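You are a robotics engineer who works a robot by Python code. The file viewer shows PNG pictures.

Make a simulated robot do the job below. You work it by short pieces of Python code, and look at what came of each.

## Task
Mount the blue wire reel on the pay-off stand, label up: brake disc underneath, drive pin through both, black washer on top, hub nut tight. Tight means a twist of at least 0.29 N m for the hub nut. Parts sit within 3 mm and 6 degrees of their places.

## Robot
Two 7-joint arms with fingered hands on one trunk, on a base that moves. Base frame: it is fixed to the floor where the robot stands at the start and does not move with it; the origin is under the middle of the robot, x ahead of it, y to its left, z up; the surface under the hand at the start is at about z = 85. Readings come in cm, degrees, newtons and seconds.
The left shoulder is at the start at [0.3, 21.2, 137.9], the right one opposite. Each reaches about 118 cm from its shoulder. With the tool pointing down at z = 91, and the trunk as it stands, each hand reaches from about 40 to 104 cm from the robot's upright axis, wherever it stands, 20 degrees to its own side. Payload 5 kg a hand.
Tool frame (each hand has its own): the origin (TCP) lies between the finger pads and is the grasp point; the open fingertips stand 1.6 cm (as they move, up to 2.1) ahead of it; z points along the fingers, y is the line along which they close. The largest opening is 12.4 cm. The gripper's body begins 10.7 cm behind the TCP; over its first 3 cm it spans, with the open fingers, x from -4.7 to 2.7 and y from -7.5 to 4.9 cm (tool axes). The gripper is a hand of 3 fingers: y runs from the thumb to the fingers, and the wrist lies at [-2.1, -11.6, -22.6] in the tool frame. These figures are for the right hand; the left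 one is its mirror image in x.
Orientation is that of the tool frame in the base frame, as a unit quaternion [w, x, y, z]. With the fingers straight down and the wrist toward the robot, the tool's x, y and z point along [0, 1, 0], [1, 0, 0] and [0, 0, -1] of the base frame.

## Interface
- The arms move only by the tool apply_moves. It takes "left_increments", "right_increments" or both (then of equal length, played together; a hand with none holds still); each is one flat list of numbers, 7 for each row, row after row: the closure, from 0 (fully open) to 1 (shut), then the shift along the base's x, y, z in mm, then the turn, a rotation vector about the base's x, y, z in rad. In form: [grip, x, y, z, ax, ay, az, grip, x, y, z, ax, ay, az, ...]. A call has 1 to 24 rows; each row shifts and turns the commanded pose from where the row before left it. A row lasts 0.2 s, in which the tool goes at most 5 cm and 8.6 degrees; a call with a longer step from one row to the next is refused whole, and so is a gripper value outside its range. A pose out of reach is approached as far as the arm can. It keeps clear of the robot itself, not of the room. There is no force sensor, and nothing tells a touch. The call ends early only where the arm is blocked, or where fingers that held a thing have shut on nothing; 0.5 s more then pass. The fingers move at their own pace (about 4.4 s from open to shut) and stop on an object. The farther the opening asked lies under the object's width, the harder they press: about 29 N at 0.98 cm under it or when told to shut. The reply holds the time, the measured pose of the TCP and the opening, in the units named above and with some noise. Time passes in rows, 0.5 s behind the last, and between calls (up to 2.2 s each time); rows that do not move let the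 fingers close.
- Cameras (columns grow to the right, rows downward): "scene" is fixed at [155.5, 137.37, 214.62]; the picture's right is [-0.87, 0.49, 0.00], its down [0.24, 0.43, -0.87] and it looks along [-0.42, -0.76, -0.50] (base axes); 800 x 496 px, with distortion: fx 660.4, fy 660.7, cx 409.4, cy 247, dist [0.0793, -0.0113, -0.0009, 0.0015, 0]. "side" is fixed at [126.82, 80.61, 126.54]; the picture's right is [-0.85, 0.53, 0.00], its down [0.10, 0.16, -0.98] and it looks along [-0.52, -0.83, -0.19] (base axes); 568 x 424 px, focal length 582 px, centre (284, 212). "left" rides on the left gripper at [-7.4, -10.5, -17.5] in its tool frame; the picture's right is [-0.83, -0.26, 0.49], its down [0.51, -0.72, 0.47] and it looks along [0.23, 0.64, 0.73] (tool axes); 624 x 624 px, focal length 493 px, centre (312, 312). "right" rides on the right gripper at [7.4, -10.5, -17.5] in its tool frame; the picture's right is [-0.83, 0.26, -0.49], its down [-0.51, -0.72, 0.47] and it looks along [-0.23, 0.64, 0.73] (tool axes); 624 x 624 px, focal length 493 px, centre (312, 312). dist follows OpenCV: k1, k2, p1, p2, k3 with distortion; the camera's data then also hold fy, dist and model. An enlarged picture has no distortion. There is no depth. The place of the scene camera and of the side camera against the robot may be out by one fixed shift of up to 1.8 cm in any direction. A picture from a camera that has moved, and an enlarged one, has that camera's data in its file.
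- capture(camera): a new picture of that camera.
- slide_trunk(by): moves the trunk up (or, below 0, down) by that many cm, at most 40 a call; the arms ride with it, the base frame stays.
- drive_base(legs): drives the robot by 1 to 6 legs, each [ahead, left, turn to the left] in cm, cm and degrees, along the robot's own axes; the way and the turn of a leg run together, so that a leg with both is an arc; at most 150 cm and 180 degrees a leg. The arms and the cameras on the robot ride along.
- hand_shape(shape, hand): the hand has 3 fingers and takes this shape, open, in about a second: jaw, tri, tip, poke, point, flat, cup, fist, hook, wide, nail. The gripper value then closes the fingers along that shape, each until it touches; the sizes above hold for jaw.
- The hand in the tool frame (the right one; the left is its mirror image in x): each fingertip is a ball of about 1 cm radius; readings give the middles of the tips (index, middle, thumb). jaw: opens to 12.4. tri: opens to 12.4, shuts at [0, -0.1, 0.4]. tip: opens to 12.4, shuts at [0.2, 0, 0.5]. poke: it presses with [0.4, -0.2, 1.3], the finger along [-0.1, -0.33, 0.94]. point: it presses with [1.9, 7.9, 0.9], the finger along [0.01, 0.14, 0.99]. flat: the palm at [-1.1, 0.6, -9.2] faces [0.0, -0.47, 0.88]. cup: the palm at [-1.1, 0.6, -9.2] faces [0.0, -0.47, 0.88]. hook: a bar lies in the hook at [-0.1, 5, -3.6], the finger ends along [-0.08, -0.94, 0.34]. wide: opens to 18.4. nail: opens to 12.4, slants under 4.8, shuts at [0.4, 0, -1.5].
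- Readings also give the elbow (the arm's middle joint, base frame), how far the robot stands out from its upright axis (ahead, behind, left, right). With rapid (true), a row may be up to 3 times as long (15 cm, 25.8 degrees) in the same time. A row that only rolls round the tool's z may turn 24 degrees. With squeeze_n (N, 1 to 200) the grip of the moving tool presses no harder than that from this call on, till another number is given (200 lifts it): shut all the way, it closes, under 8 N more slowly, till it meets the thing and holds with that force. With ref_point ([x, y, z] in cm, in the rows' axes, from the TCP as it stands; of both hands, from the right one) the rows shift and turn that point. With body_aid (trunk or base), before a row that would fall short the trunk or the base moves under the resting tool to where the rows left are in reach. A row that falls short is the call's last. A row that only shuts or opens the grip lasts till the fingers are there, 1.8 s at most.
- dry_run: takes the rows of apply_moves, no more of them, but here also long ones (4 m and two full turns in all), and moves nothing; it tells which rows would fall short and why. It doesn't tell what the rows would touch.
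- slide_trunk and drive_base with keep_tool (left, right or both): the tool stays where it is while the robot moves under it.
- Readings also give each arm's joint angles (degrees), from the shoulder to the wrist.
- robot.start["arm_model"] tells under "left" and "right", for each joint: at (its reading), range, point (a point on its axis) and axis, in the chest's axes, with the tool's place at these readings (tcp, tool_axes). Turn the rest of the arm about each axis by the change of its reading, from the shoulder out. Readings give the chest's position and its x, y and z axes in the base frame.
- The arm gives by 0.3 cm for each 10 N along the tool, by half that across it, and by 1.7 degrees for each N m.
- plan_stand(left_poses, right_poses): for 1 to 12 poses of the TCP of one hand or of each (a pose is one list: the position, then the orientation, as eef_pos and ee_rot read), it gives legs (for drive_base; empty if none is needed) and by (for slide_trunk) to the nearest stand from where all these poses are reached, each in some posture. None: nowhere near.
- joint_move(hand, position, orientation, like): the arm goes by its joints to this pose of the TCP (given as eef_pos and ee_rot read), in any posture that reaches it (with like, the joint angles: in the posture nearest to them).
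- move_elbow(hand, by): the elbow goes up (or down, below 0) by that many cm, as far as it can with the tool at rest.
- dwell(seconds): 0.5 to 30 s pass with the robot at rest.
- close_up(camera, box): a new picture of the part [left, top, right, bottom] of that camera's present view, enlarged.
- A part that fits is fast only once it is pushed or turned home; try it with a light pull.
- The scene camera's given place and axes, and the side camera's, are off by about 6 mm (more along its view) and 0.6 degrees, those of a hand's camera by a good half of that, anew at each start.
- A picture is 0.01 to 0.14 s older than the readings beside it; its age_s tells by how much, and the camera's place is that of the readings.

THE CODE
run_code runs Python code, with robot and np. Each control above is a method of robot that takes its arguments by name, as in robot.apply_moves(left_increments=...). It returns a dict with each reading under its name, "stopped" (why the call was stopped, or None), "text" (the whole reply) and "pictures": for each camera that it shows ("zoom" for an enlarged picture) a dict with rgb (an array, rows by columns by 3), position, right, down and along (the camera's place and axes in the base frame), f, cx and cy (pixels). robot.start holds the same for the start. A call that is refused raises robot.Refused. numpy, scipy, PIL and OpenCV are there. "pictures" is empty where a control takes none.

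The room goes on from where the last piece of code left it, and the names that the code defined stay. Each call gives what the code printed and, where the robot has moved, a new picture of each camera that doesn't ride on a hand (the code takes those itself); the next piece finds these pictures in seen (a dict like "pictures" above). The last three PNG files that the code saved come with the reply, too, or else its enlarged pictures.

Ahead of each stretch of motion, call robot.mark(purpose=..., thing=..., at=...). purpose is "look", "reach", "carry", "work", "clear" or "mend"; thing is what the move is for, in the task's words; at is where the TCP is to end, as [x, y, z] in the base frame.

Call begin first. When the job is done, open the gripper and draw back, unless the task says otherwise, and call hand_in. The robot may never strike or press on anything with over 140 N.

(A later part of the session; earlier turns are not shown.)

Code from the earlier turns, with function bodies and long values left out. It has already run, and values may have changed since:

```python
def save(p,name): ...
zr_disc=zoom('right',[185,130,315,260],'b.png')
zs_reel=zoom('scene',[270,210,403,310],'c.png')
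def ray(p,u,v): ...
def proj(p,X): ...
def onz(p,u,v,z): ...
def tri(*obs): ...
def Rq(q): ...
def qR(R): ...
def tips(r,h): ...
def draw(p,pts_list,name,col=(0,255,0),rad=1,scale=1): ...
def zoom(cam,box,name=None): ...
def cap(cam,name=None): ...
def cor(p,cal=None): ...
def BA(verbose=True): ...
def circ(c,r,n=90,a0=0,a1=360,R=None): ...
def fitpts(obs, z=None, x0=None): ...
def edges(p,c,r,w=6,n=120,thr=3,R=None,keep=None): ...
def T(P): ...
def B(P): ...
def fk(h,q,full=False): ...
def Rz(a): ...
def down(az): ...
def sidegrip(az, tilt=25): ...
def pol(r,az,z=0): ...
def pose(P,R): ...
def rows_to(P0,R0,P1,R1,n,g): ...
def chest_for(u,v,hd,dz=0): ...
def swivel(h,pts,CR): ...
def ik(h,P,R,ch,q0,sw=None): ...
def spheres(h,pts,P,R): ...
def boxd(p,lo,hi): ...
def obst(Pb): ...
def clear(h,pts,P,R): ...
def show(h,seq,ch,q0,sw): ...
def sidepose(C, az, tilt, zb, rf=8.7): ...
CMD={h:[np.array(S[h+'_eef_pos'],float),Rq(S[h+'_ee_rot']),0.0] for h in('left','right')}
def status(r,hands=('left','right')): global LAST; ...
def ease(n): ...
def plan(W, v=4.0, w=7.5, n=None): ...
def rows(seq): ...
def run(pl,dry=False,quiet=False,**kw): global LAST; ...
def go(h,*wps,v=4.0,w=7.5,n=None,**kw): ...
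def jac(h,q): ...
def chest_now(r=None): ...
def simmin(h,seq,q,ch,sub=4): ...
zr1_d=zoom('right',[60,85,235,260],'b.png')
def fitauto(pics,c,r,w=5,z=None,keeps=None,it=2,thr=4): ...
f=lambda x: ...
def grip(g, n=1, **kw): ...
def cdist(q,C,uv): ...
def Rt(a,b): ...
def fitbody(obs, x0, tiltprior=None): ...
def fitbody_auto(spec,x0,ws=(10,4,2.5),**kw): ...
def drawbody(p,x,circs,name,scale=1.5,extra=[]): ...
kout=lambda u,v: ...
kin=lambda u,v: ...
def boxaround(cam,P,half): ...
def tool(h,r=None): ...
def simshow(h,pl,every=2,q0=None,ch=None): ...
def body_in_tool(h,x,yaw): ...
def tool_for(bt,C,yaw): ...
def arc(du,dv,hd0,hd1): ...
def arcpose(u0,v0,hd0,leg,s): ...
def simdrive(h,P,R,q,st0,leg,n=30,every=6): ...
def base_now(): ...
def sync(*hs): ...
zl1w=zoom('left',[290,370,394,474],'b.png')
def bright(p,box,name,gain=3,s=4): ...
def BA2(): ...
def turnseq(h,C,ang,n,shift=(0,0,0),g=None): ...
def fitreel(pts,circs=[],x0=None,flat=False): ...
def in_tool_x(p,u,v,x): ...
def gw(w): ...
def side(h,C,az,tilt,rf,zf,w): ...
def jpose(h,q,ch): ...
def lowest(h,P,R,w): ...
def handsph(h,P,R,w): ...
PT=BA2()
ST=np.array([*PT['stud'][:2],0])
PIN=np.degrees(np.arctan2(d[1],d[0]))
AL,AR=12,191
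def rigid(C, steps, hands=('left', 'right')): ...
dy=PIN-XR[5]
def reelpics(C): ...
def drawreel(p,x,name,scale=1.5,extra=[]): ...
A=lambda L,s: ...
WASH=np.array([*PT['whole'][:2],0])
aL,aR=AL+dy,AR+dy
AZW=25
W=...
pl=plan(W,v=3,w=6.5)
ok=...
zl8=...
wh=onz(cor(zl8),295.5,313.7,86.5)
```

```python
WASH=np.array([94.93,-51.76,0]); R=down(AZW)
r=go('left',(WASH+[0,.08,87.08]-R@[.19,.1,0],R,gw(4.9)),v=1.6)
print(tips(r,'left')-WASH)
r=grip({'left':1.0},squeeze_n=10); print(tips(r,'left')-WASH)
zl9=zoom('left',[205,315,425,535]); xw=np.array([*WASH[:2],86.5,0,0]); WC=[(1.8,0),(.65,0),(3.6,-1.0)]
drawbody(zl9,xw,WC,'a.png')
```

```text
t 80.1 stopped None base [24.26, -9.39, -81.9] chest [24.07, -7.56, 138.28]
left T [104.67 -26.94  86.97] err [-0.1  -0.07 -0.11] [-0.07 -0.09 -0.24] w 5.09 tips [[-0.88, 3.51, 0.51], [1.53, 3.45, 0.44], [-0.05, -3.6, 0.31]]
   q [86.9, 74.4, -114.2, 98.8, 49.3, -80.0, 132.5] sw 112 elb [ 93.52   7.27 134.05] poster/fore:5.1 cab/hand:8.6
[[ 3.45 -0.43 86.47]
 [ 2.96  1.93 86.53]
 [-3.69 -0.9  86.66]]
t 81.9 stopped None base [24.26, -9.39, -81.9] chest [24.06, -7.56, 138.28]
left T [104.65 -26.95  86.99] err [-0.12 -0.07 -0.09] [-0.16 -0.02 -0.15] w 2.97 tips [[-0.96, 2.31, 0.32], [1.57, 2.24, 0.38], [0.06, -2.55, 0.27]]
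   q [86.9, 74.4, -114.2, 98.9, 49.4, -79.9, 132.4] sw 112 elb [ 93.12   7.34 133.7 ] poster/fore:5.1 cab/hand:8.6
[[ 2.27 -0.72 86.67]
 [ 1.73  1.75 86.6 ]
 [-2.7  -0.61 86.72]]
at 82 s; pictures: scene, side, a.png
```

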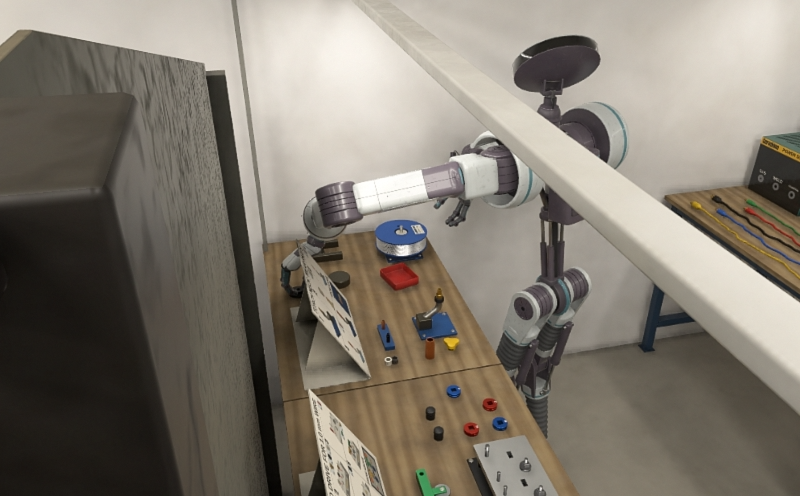

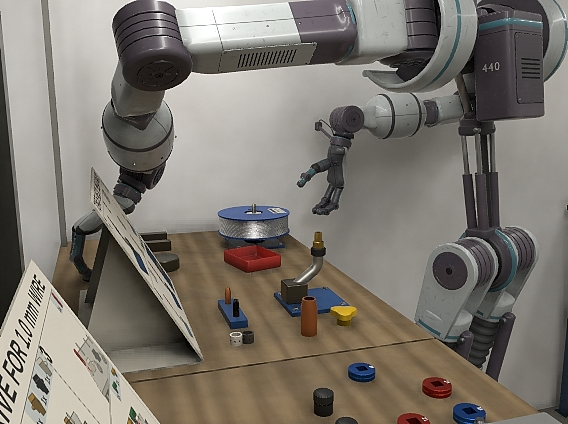

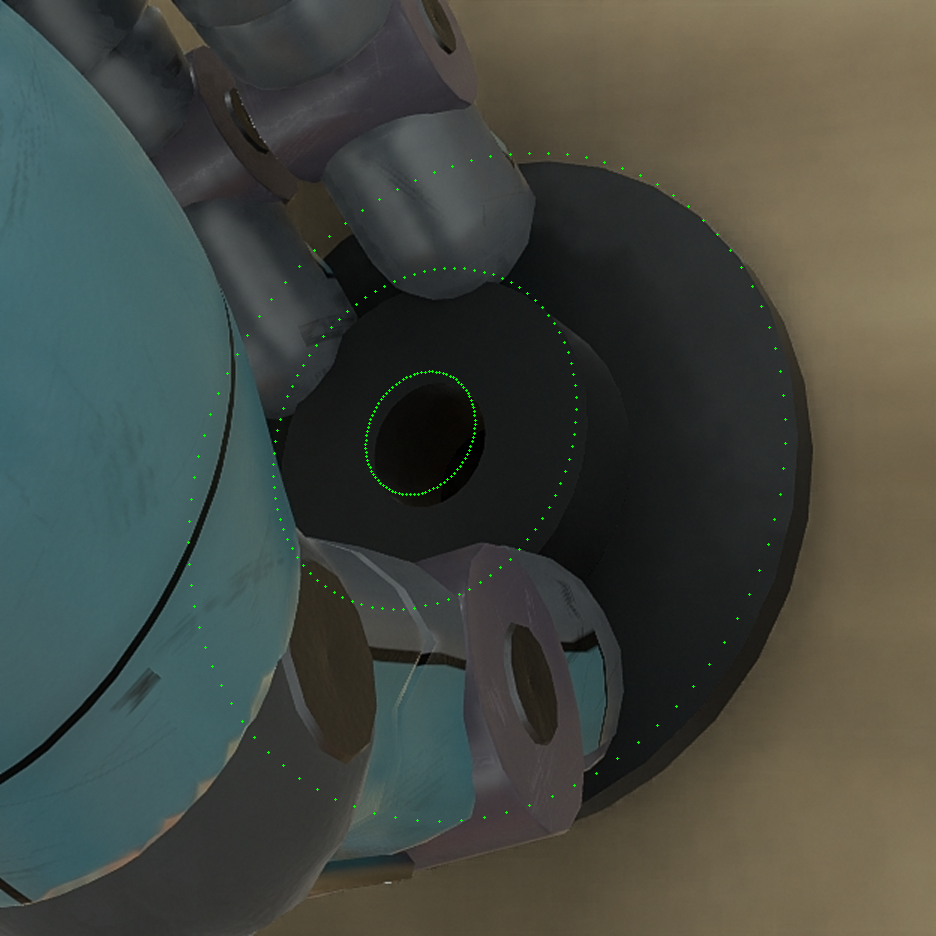

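```python
xw,e=fitbody([(zl9,.65,0,A([(374,455),(485,433),(440,383),(420,507)],1.5)),(zl9,3.6,-1,A([(550,161),(797,450),(690,718)],1.5)),(zl9,1.8,0,A([(586,420),(282,475)],1.5))],xw,tiltprior=.05); print(xw,e)
P,R=tool('left'); w_t=R.T@(xw[:3]-P); print(w_t)
robot.mark(purpose='carry',thing='black washer',at=[float(ST[0]),float(ST[1]),96.0])
P0,R0,_=CMD['left']; R1=down(-35); P1=ST+[0,0,98.5]-R1@w_t
pl=plan({'left':[(P0+B([-.5,-.3,4]),R0,1),(B([88,-36,99]),down(0),1),(P1+B([2,.8,1.6]),down(-32),1),(P1,R1,1)]},v=3.6)
simshow('left',pl,3)
r=run(pl)
def wpics(C):
    return zoom('left',[205,315,425,535]),zoom('right',boxaround('right',C,70)),zoom('side',boxaround('side',C,47))
za,zb,zc=wpics(ST+[0,0,97]); xw=np.array([*ST[:2],98.5,0,0]); SP=[PT['stud'],circ(ST+[0,0,93.92],.6,20)]
drawbody(za,xw,WC,'a.png'); drawbody(zb,xw,WC,'b.png',extra=SP); drawbody(zc,xw,WC,'c.png',2,SP)
```

```text
[ 94.77 -51.86  86.5   -0.09  -0.06] 0.0042175118903994046
[0.1  0.04 0.49]
2 [103. -28.  93.] [  91.   77. -112.  105.   49.  -85.  128.] sw 108 [ 93.  10. 135.] poster/hand:6.7 cab/hand:10.3
5 [ 95. -33.  98.] [  95.   75. -111.  115.   47.  -89.  124.] sw 104 [ 93.   8. 136.] poster/hand:12.4 cab/elbow:14.6
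8 [ 85. -37.  99.] [  95.   69. -111.  123.   46.  -92.  124.] sw 102 [ 93.   3. 136.] cab/elbow:14.6 poster/elbow:19.1
11 [ 75. -41. 100.] [  95.   62. -111.  128.   44.  -93.  123.] sw 101 [ 93.  -4. 136.] cab/elbow:15.3 poster/elbow:19.3
14 [ 66. -44. 101.] [  95.   52. -110.  130.   43.  -93.  121.] sw 100 [ 91. -11. 136.] cab/elbow:17.3 wall/hand:19.2
16 [ 63. -45.  99.] [  94.   49. -111.  130.   40.  -92.  121.] sw 100 [ 90. -14. 135.] wall/hand:17.9 cab/elbow:18.3
time: 83.2
left_eef_pos: [90.8, -53.16, 94.34]
left_ee_rot: [0.003, 0.688, 0.725, 0.003]
left_width: 0.73
left_shape: jaw
left_fingertips: [[-0.88, 1.41, 0.48], [1.6, 1.29, 0.5], [0.03, -1.47, 0.36]]
left_joint angles: [93.0, 77.3, -112.8, 108.0, 48.2, -86.1, 126.6]
left_elbow: [92.55, -14.05, 135.83]
right_eef_pos: [30.15, -60.43, 96.35]
right_ee_rot: [-0.333, 0.64, -0.613, 0.321]
right_width: 8.34
right_shape: jaw
right_fingertips: [[0.76, 5.15, 0.45], [-1.59, 5.15, 0.54], [-0.05, -5.31, 0.26]]
right_joint angles: [69.8, 47.1, -84.3, 120.2, 71.2, -69.2, 167.2]
right_elbow: [-24.31, -48.07, 122.33]
left joints allow a turn about the tool's z of: [90.0, -60.0]
trunk travel left (down, up): [-56.4, -0.1]
robot x, y, heading: [24.25, -9.39, -81.9]
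stands out: [60.3, 26.0, 75.4, 61.7]
chest position: [24.06, -7.54, 138.32]
chest axes: [[0.1341, -0.9845, -0.1131], [0.9909, 0.135, 0.0001], [0.0152, -0.1121, 0.9936]]
stopped in row 4 (left hand): the held thing left the tool; the commanded pose is now the measured one
t 83.2 stopped stopped in row 4 (left hand): the held thing left the tool; the commanded pose is now the measured one base [24.25, -9.39, -81.9] chest [24.06, -7.54, 138.32]
left T [101.12 -29.09  94.34] err [41.31  6.31 -4.65] [-0.21 -0.46 52.3 ] w 0.73 tips [[-0.88, 1.41, 0.48], [1.6, 1.29, 0.5], [0.03, -1.47, 0.36]]
   q [93.0, 77.3, -112.8, 108.0, 48.2, -86.1, 126.6] sw 107 elb [ 93.15   9.25 135.83] poster/hand:7.4 cab/hand:12.8
at 83 s; pictures: scene, side, a.png, b.png, c.png
```

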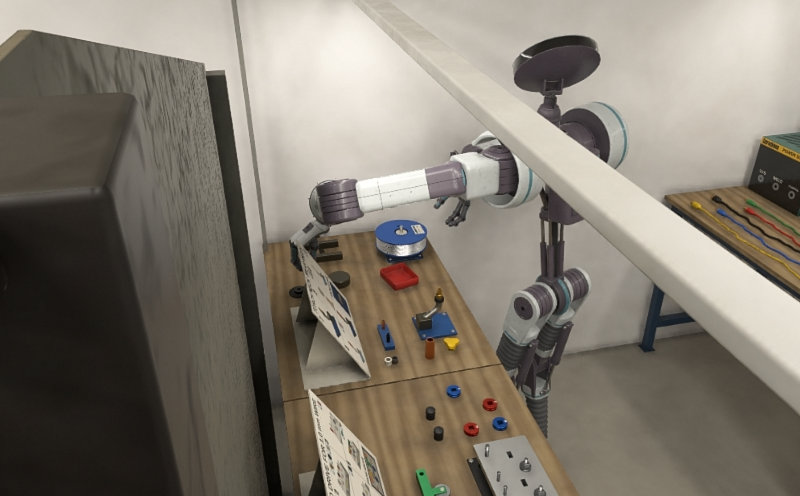

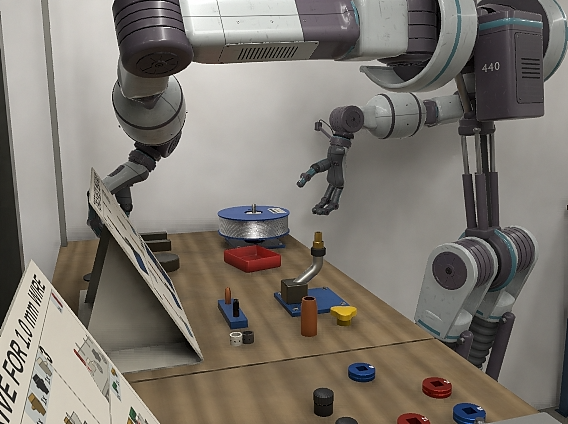

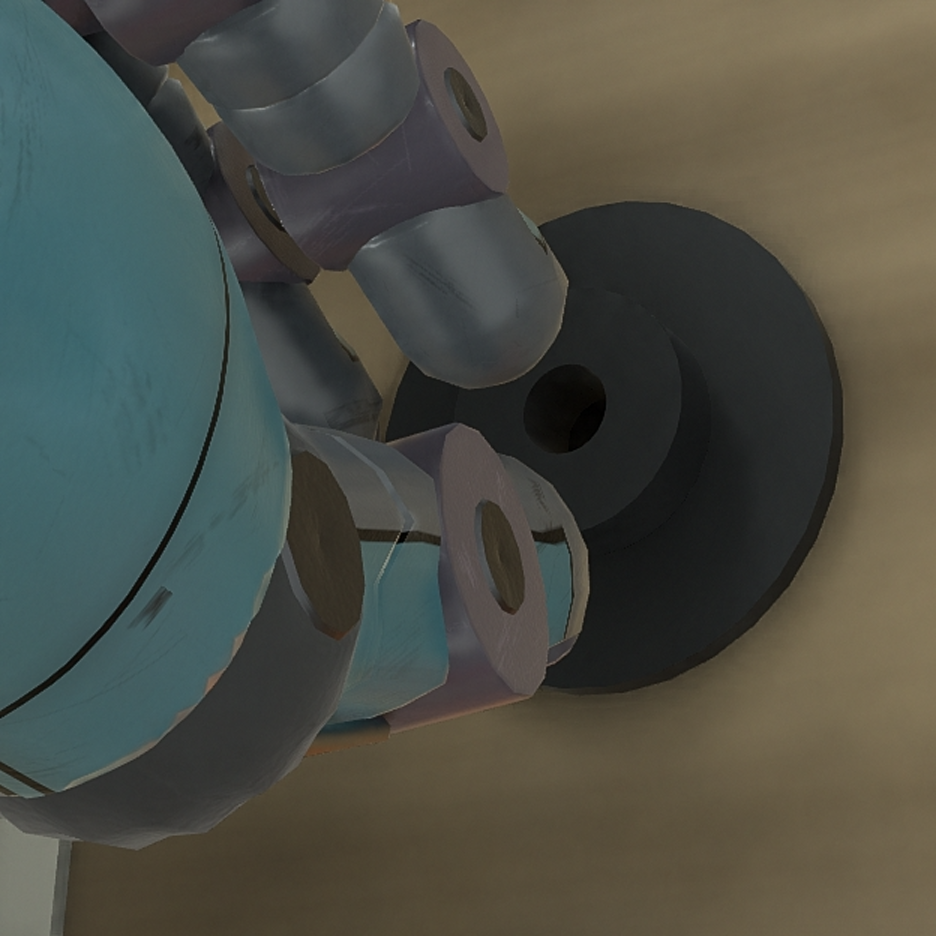

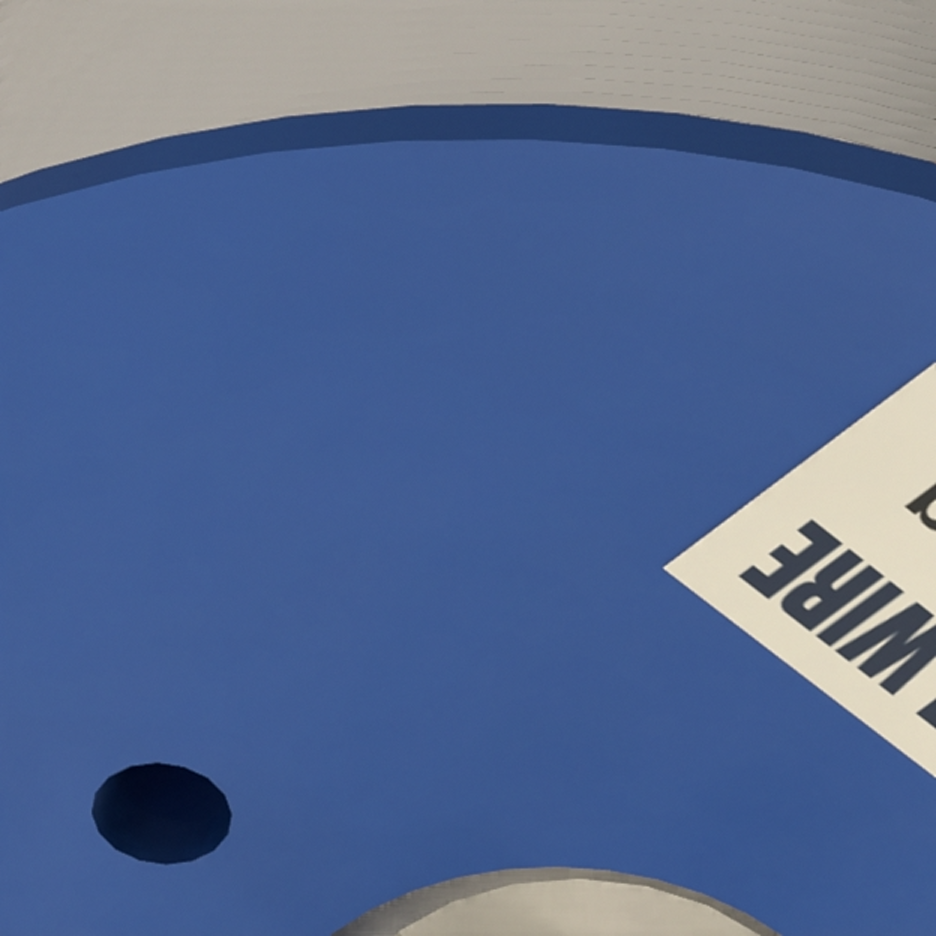

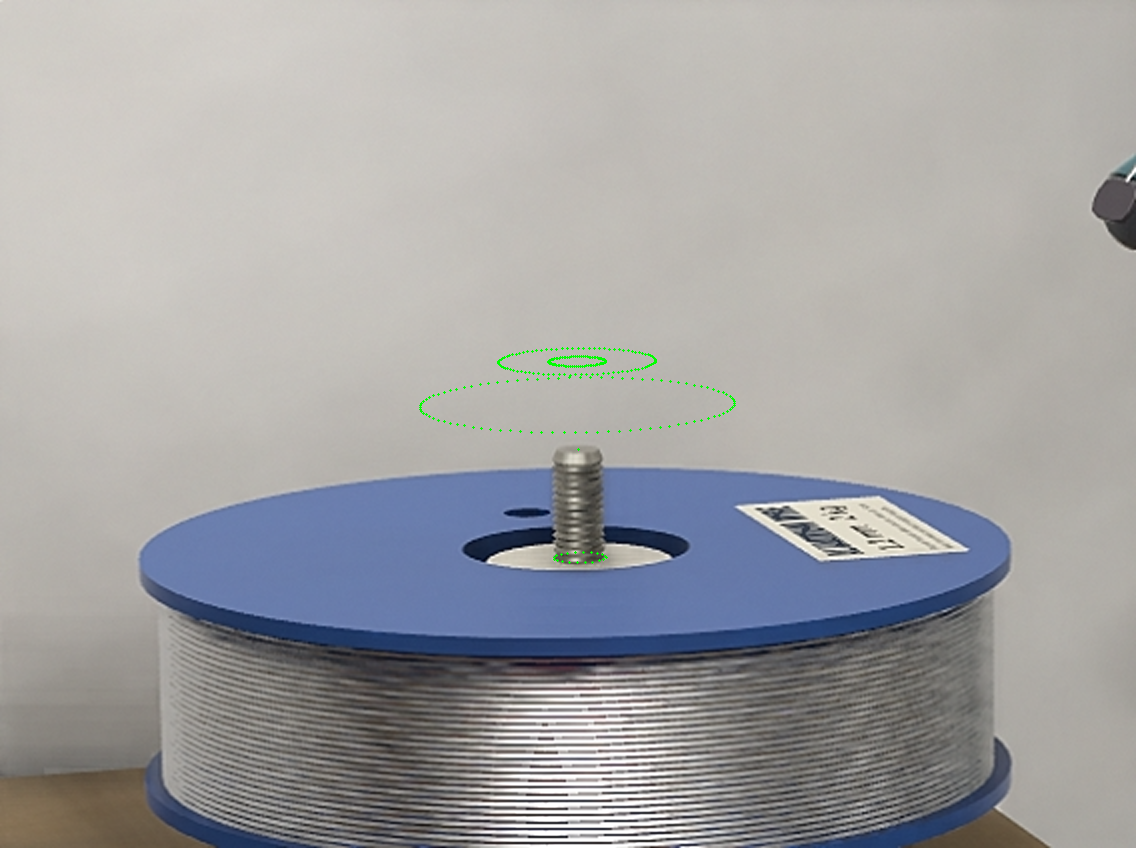

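```python
sync('left')
xw,e=fitbody([(za,.65,0,A([(524,415),(607,402),(570,364),(560,454)],1.5)),(za,3.6,-1,A([(640,201),(834,410),(600,688)],1.5))],[94.8,-51.8,86.5,0,0],tiltprior=.5); print(xw,e,onz(cor(za),565/1.5,409/1.5,86.5))
WASH=onz(cor(za),565/1.5,409/1.5,86.5)*[1,1,0]
robot.mark(purpose='mend',thing='black washer',at=[float(WASH[0]),float(WASH[1]),86.8])
R=sidegrip(AZW,91.8)
print((np.array([[-.88,2.9,.49],[1.55,2.9,.47],[0,-3,.32]])@R.T)[:,2])
Pg=WASH+[.08,.07,0]-R@[.19,.05,0]*[1,1,0]
pl=plan({'left':[(Pg+[0,0,89.5],R,gw(4.4)),(Pg+[0,0,86.85],R,gw(4.4))]},v=1.3); print(len(pl['left']))
r=run(pl); print(tips(r,'left')-WASH)
zc=zoom('side',[40,230,135,301]); draw(cor(zc),[tips(r,'left')],'c.png',scale=2,rad=2); zd=zoom('scene',[245,255,378,338]); draw(cor(zd),[tips(r,'left')],'b.png',scale=1.5)
za=zoom('left',[205,315,425,535],'a.png')
```

```text
[ 94.39 -51.91  86.51  -0.    -0.  ] 0.0028091538855525744 [ 94.39 -51.91  86.5 ]
[-0.4  -0.38 -0.41]
10
t 85.6 stopped None base [24.26, -9.39, -81.9] chest [24.08, -7.52, 138.3]
left T [104.41 -27.08  87.07] err [0.03 0.01 0.22] [-0.29  0.39  0.01] w 4.24 tips [[-1.0, 3.19, 0.55], [1.55, 3.16, 0.48], [-0.04, -3.24, 0.39]]
   q [88.4, 73.5, -116.5, 99.3, 48.5, -81.0, 134.3] sw 113 elb [ 93.44   6.33 133.81] poster/fore:5.5 cab/hand:9.1
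[[ 3.43 -0.51 86.6 ]
 [ 2.93  1.99 86.66]
 [-3.07 -0.76 86.6 ]]
at 86 s; pictures: scene, side, c.png, b.png, a.png
```

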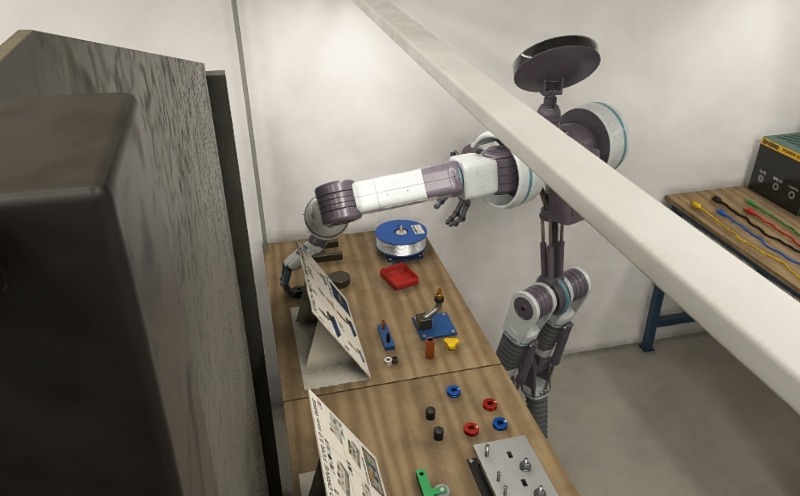

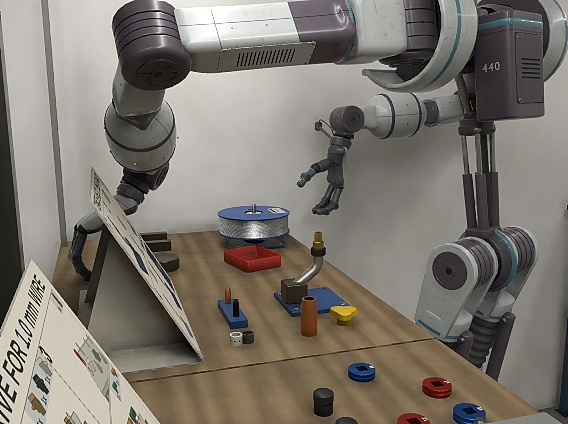

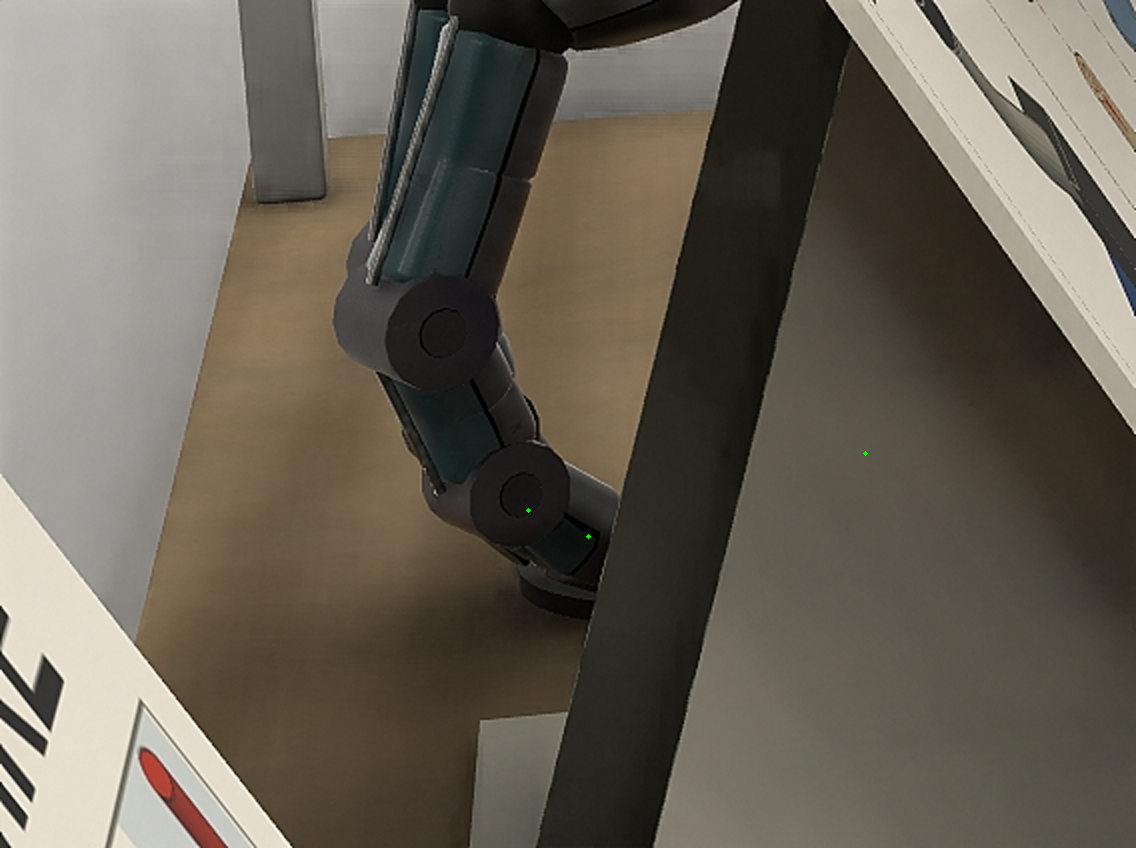

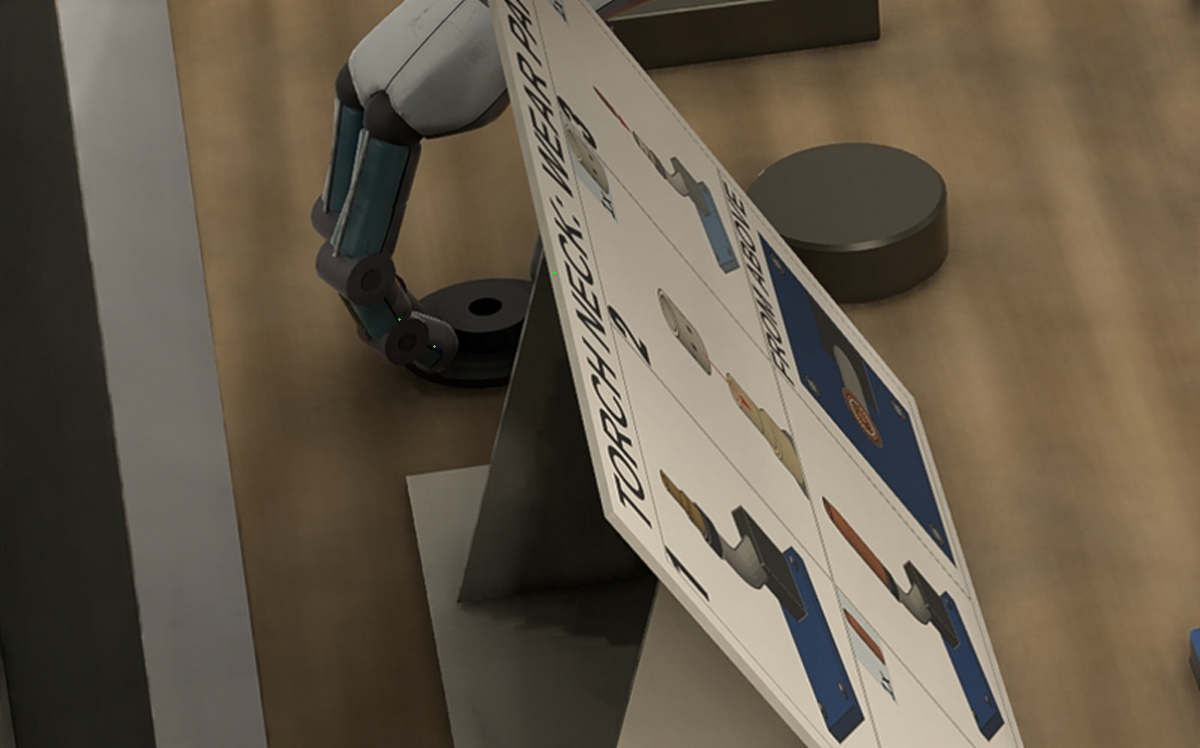

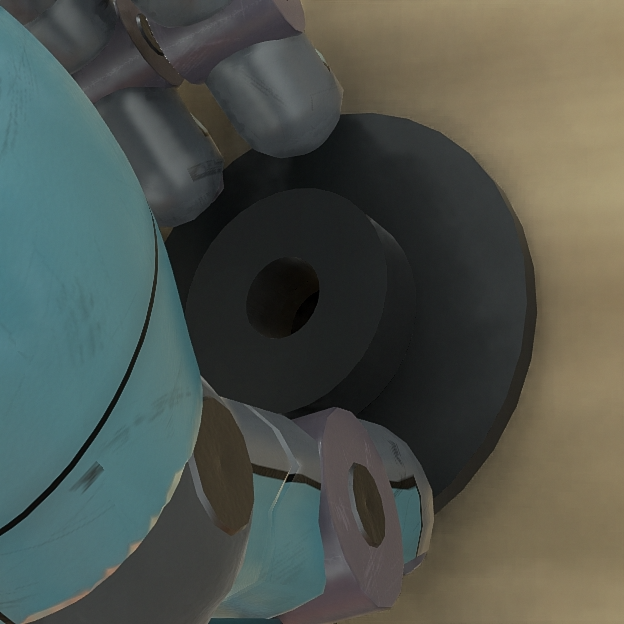

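```python
r=grip({'left':1.0},squeeze_n=5); print(tips(r,'left')-WASH)
za=zoom('left',[205,315,425,535]); drawbody(za,np.array([*WASH[:2],86.5,0,0]),WC,'a.png',extra=[tips(r,'left')])
zd=zoom('scene',[245,255,378,338]); draw(cor(zd),[tips(r,'left')],'b.png',scale=1.5)
```

```text
t 87.6 stopped None base [24.26, -9.39, -81.9] chest [23.96, -7.48, 138.17]
left T [104.41 -27.19  87.16] err [ 0.   -0.1   0.31] [-0.43  0.21 -0.16] w 2.79 tips [[-0.88, 2.36, 0.54], [1.59, 2.39, 0.45], [0.02, -2.29, 0.3]]
   q [88.2, 73.5, -116.3, 99.2, 48.5, -80.9, 134.3] sw 113 elb [ 93.44   6.33 133.81] poster/fore:5.6 cab/hand:9.2
[[ 2.56 -0.66 86.69]
 [ 2.14  1.77 86.76]
 [-2.18 -0.63 86.8 ]]
at 88 s; pictures: scene, side, a.png, b.png
```

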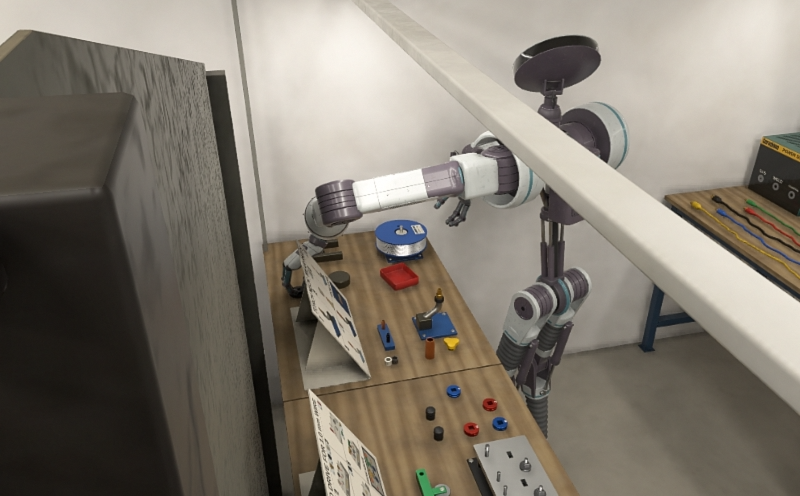

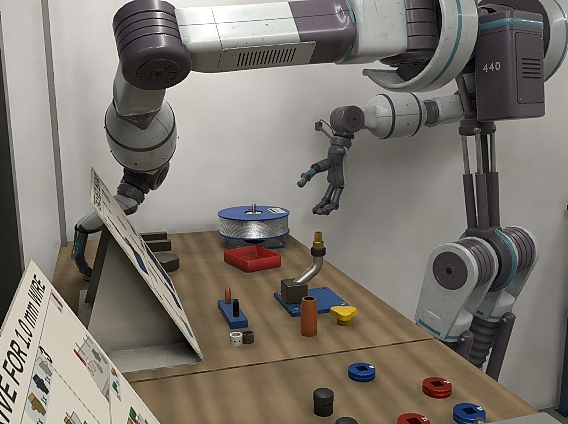

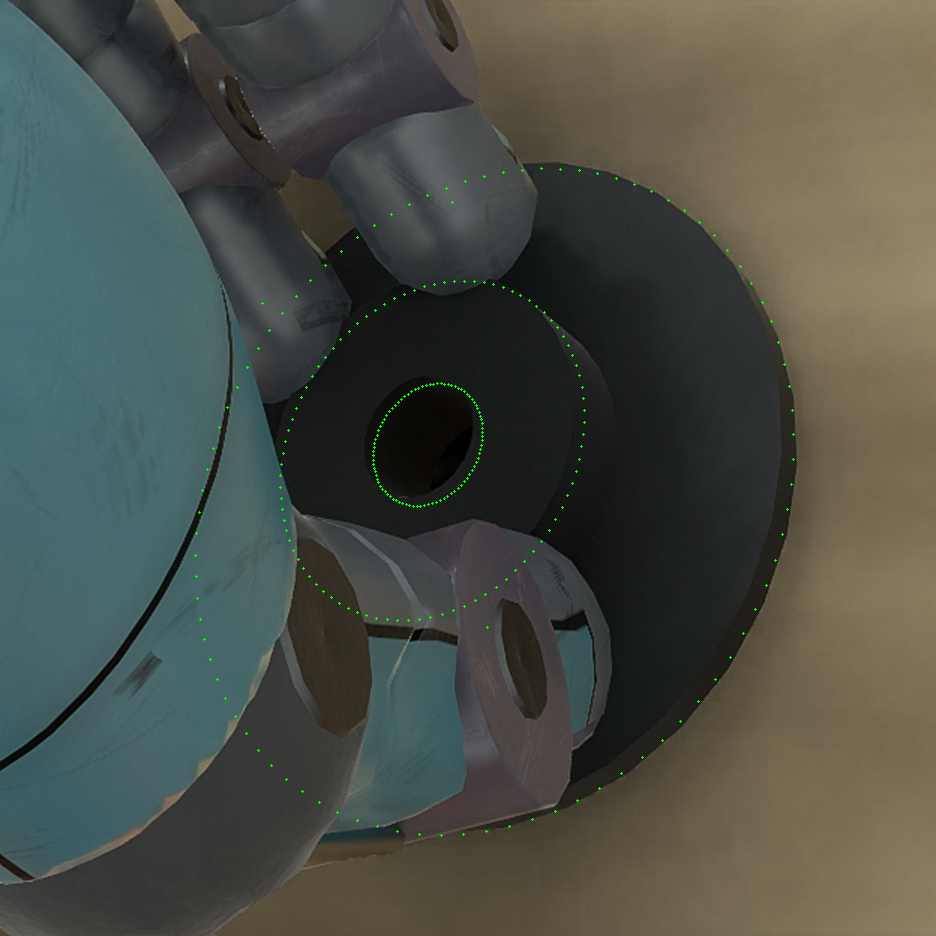

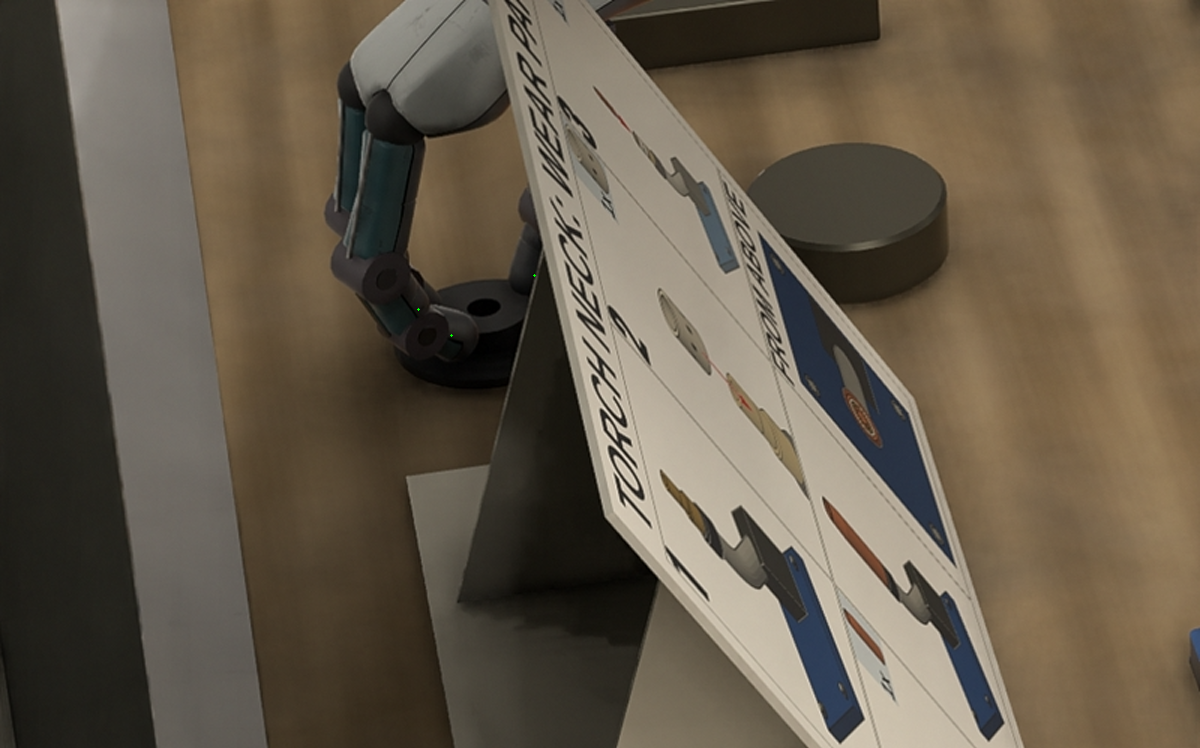

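```python
P0,R0,_=CMD['left']
r=run({'left':[tuple(CMD['left']),(P0,R0,gw(4.2)),(P0+[0,.05,-.35],R0,gw(4.2)),(P0+[0,.05,-.65],R0,gw(4.2))]}); print(tips(r,'left')-WASH)
zc=zoom('side',[40,230,135,301]); draw(cor(zc),[tips(r,'left')],'c.png',scale=2,rad=2)
za=zoom('left',[205,315,425,535]); drawbody(za,np.array([*WASH[:2],86.5,0,0]),WC,'a.png',extra=[tips(r,'left')])
```

```text
t 89.6 stopped None base [24.25, -9.39, -81.9] chest [23.9, -7.48, 138.29]
left T [104.17 -27.31  86.8 ] err [-0.26 -0.2   0.6 ] [-0.25  0.07 -0.15] w 4.72 tips [[-0.79, 3.21, 0.5], [1.54, 3.16, 0.36], [0.03, -3.39, 0.26]]
   q [87.8, 73.2, -116.3, 99.0, 48.4, -80.8, 134.5] sw 113 elb [ 93.52   6.32 133.68] poster/fore:5.6 cab/hand:9.5
[[ 3.12 -0.47 86.4 ]
 [ 2.64  1.81 86.53]
 [-3.52 -0.87 86.44]]
at 90 s; pictures: scene, side, c.png, a.png
```

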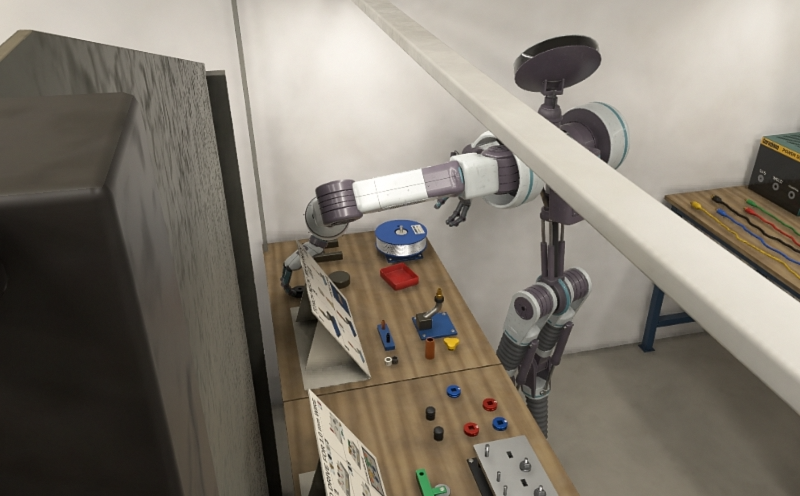

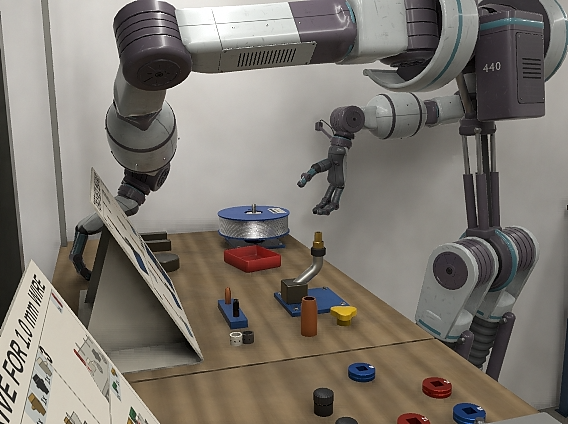

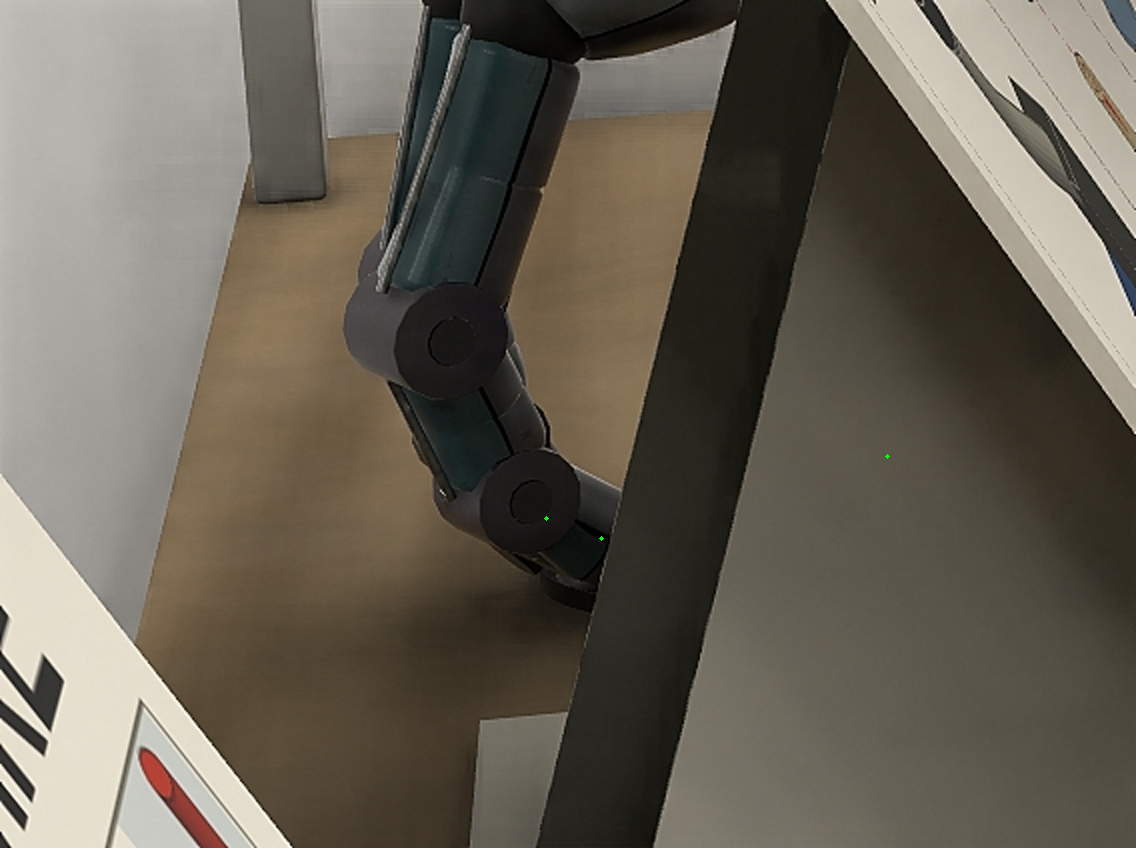

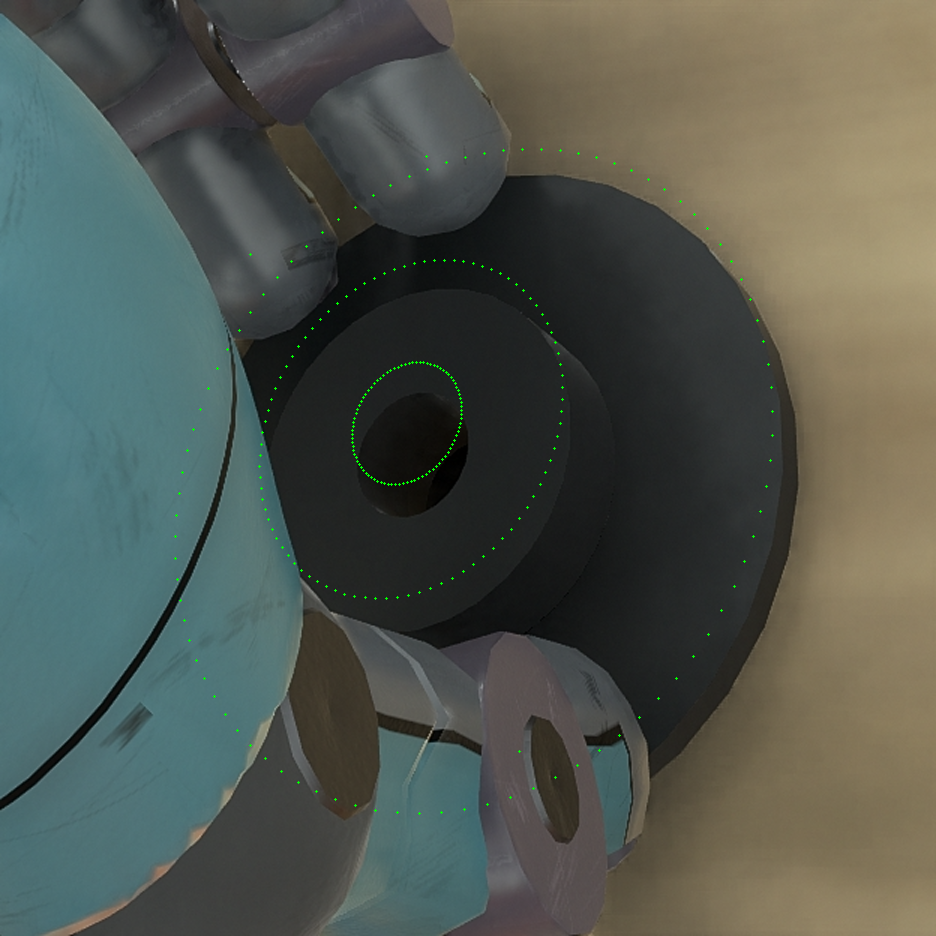

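```python
P0,R0,g0=CMD['left']; R1=sidegrip(AZW,94); F=P0+R0@[.3,2.6,.5]; P1=F-R1@[.3,2.6,.5]+[-.15,0,.08]
r=run({'left':[tuple(CMD['left']),(P1,R1,g0),(P1,R1,1.0)]},squeeze_n=6); print(tips(r,'left')-WASH)
za=zoom('left',[205,315,425,535]); drawbody(za,np.array([*WASH[:2],86.5,0,0]),WC,'a.png',extra=[tips(r,'left')])
```

```text
t 90.5 stopped None base [24.26, -9.39, -81.9] chest [24.03, -7.53, 138.12]
left T [104.19 -27.28  86.81] err [-0.07 -0.18  0.63] [-0.5   0.62 -0.32] w 4.29 tips [[-0.81, 2.93, 0.37], [1.4, 2.99, 0.38], [0.11, -2.86, 0.25]]
   q [87.5, 72.6, -116.5, 99.4, 47.0, -82.3, 135.9] sw 114 elb [ 93.15   5.9  133.91] poster/fore:5.8 table/hand:9.7
[[ 2.87 -0.53 86.61]
 [ 2.54  1.66 86.59]
 [-2.98 -0.67 86.39]]
at 90 s; pictures: scene, side, a.png
```

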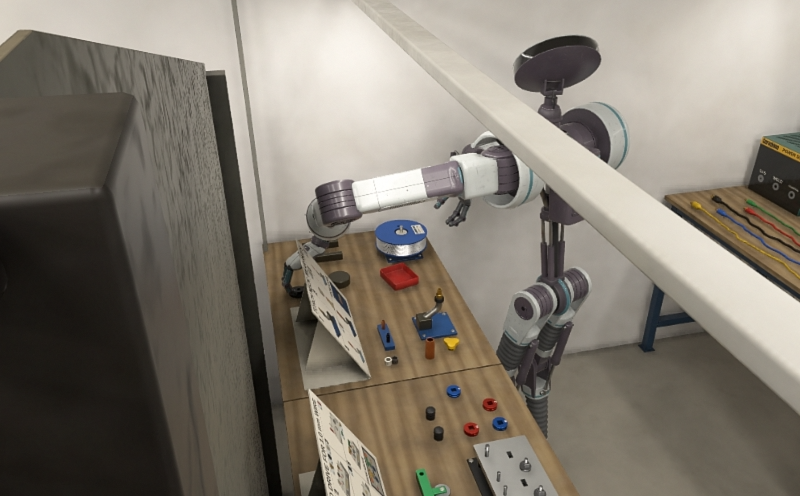

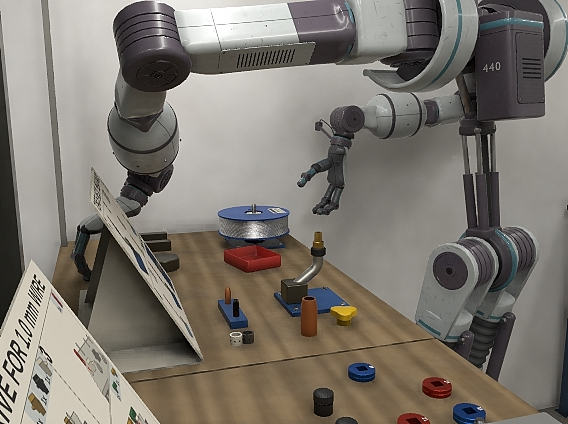

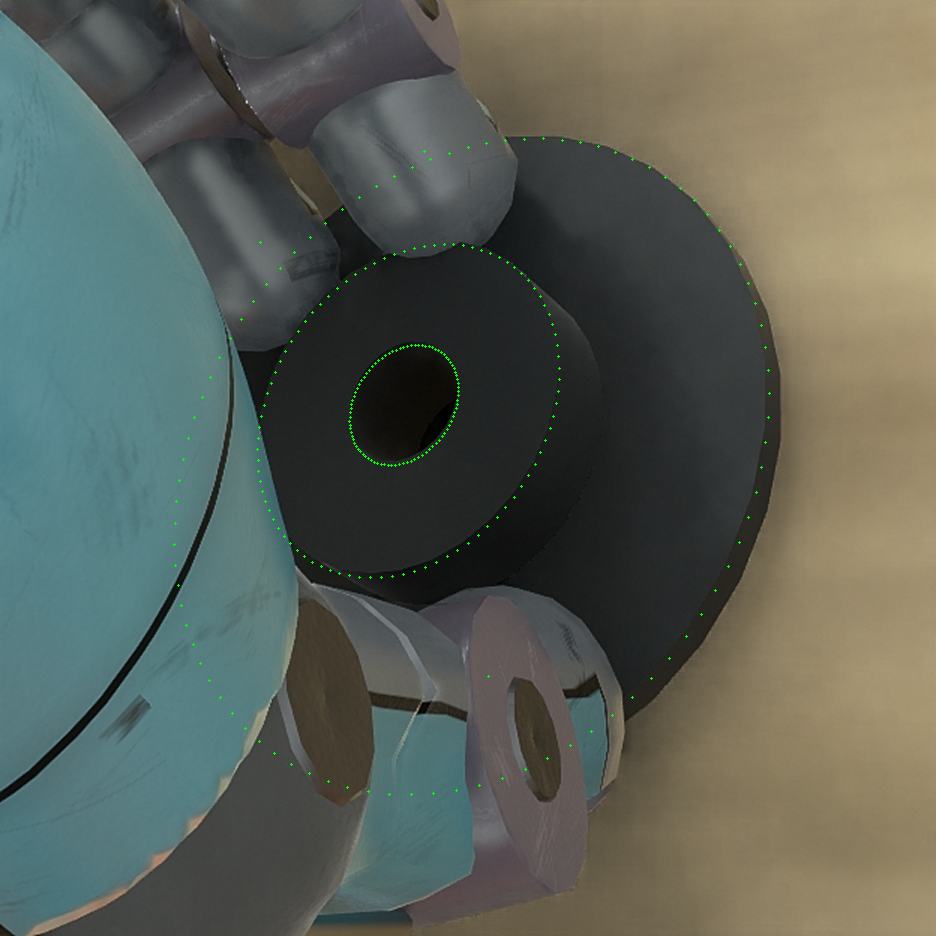

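```python
r=grip({'left':1.0}); print(tips(r,'left')-WASH)
za=zoom('left',[205,315,425,535]); drawbody(za,np.array([*WASH[:2],86.5,0,0]),WC,'a.png',extra=[tips(r,'left')])
```

```text
t 91.1 stopped None base [24.26, -9.39, -81.9] chest [23.99, -7.55, 138.13]
left T [104.18 -27.28  86.83] err [-0.08 -0.18  0.65] [-0.39  0.22 -0.07] w 4.05 tips [[-0.78, 2.92, 0.52], [1.55, 2.9, 0.41], [0.11, -2.86, 0.25]]
   q [87.5, 72.5, -116.5, 99.4, 46.9, -82.4, 136.0] sw 114 elb [ 93.43   5.65 133.36] poster/fore:5.8 table/hand:9.7
[[ 2.86 -0.48 86.5 ]
 [ 2.4   1.8  86.6 ]
 [-2.99 -0.68 86.39]]
at 91 s; pictures: scene, side, a.png
```

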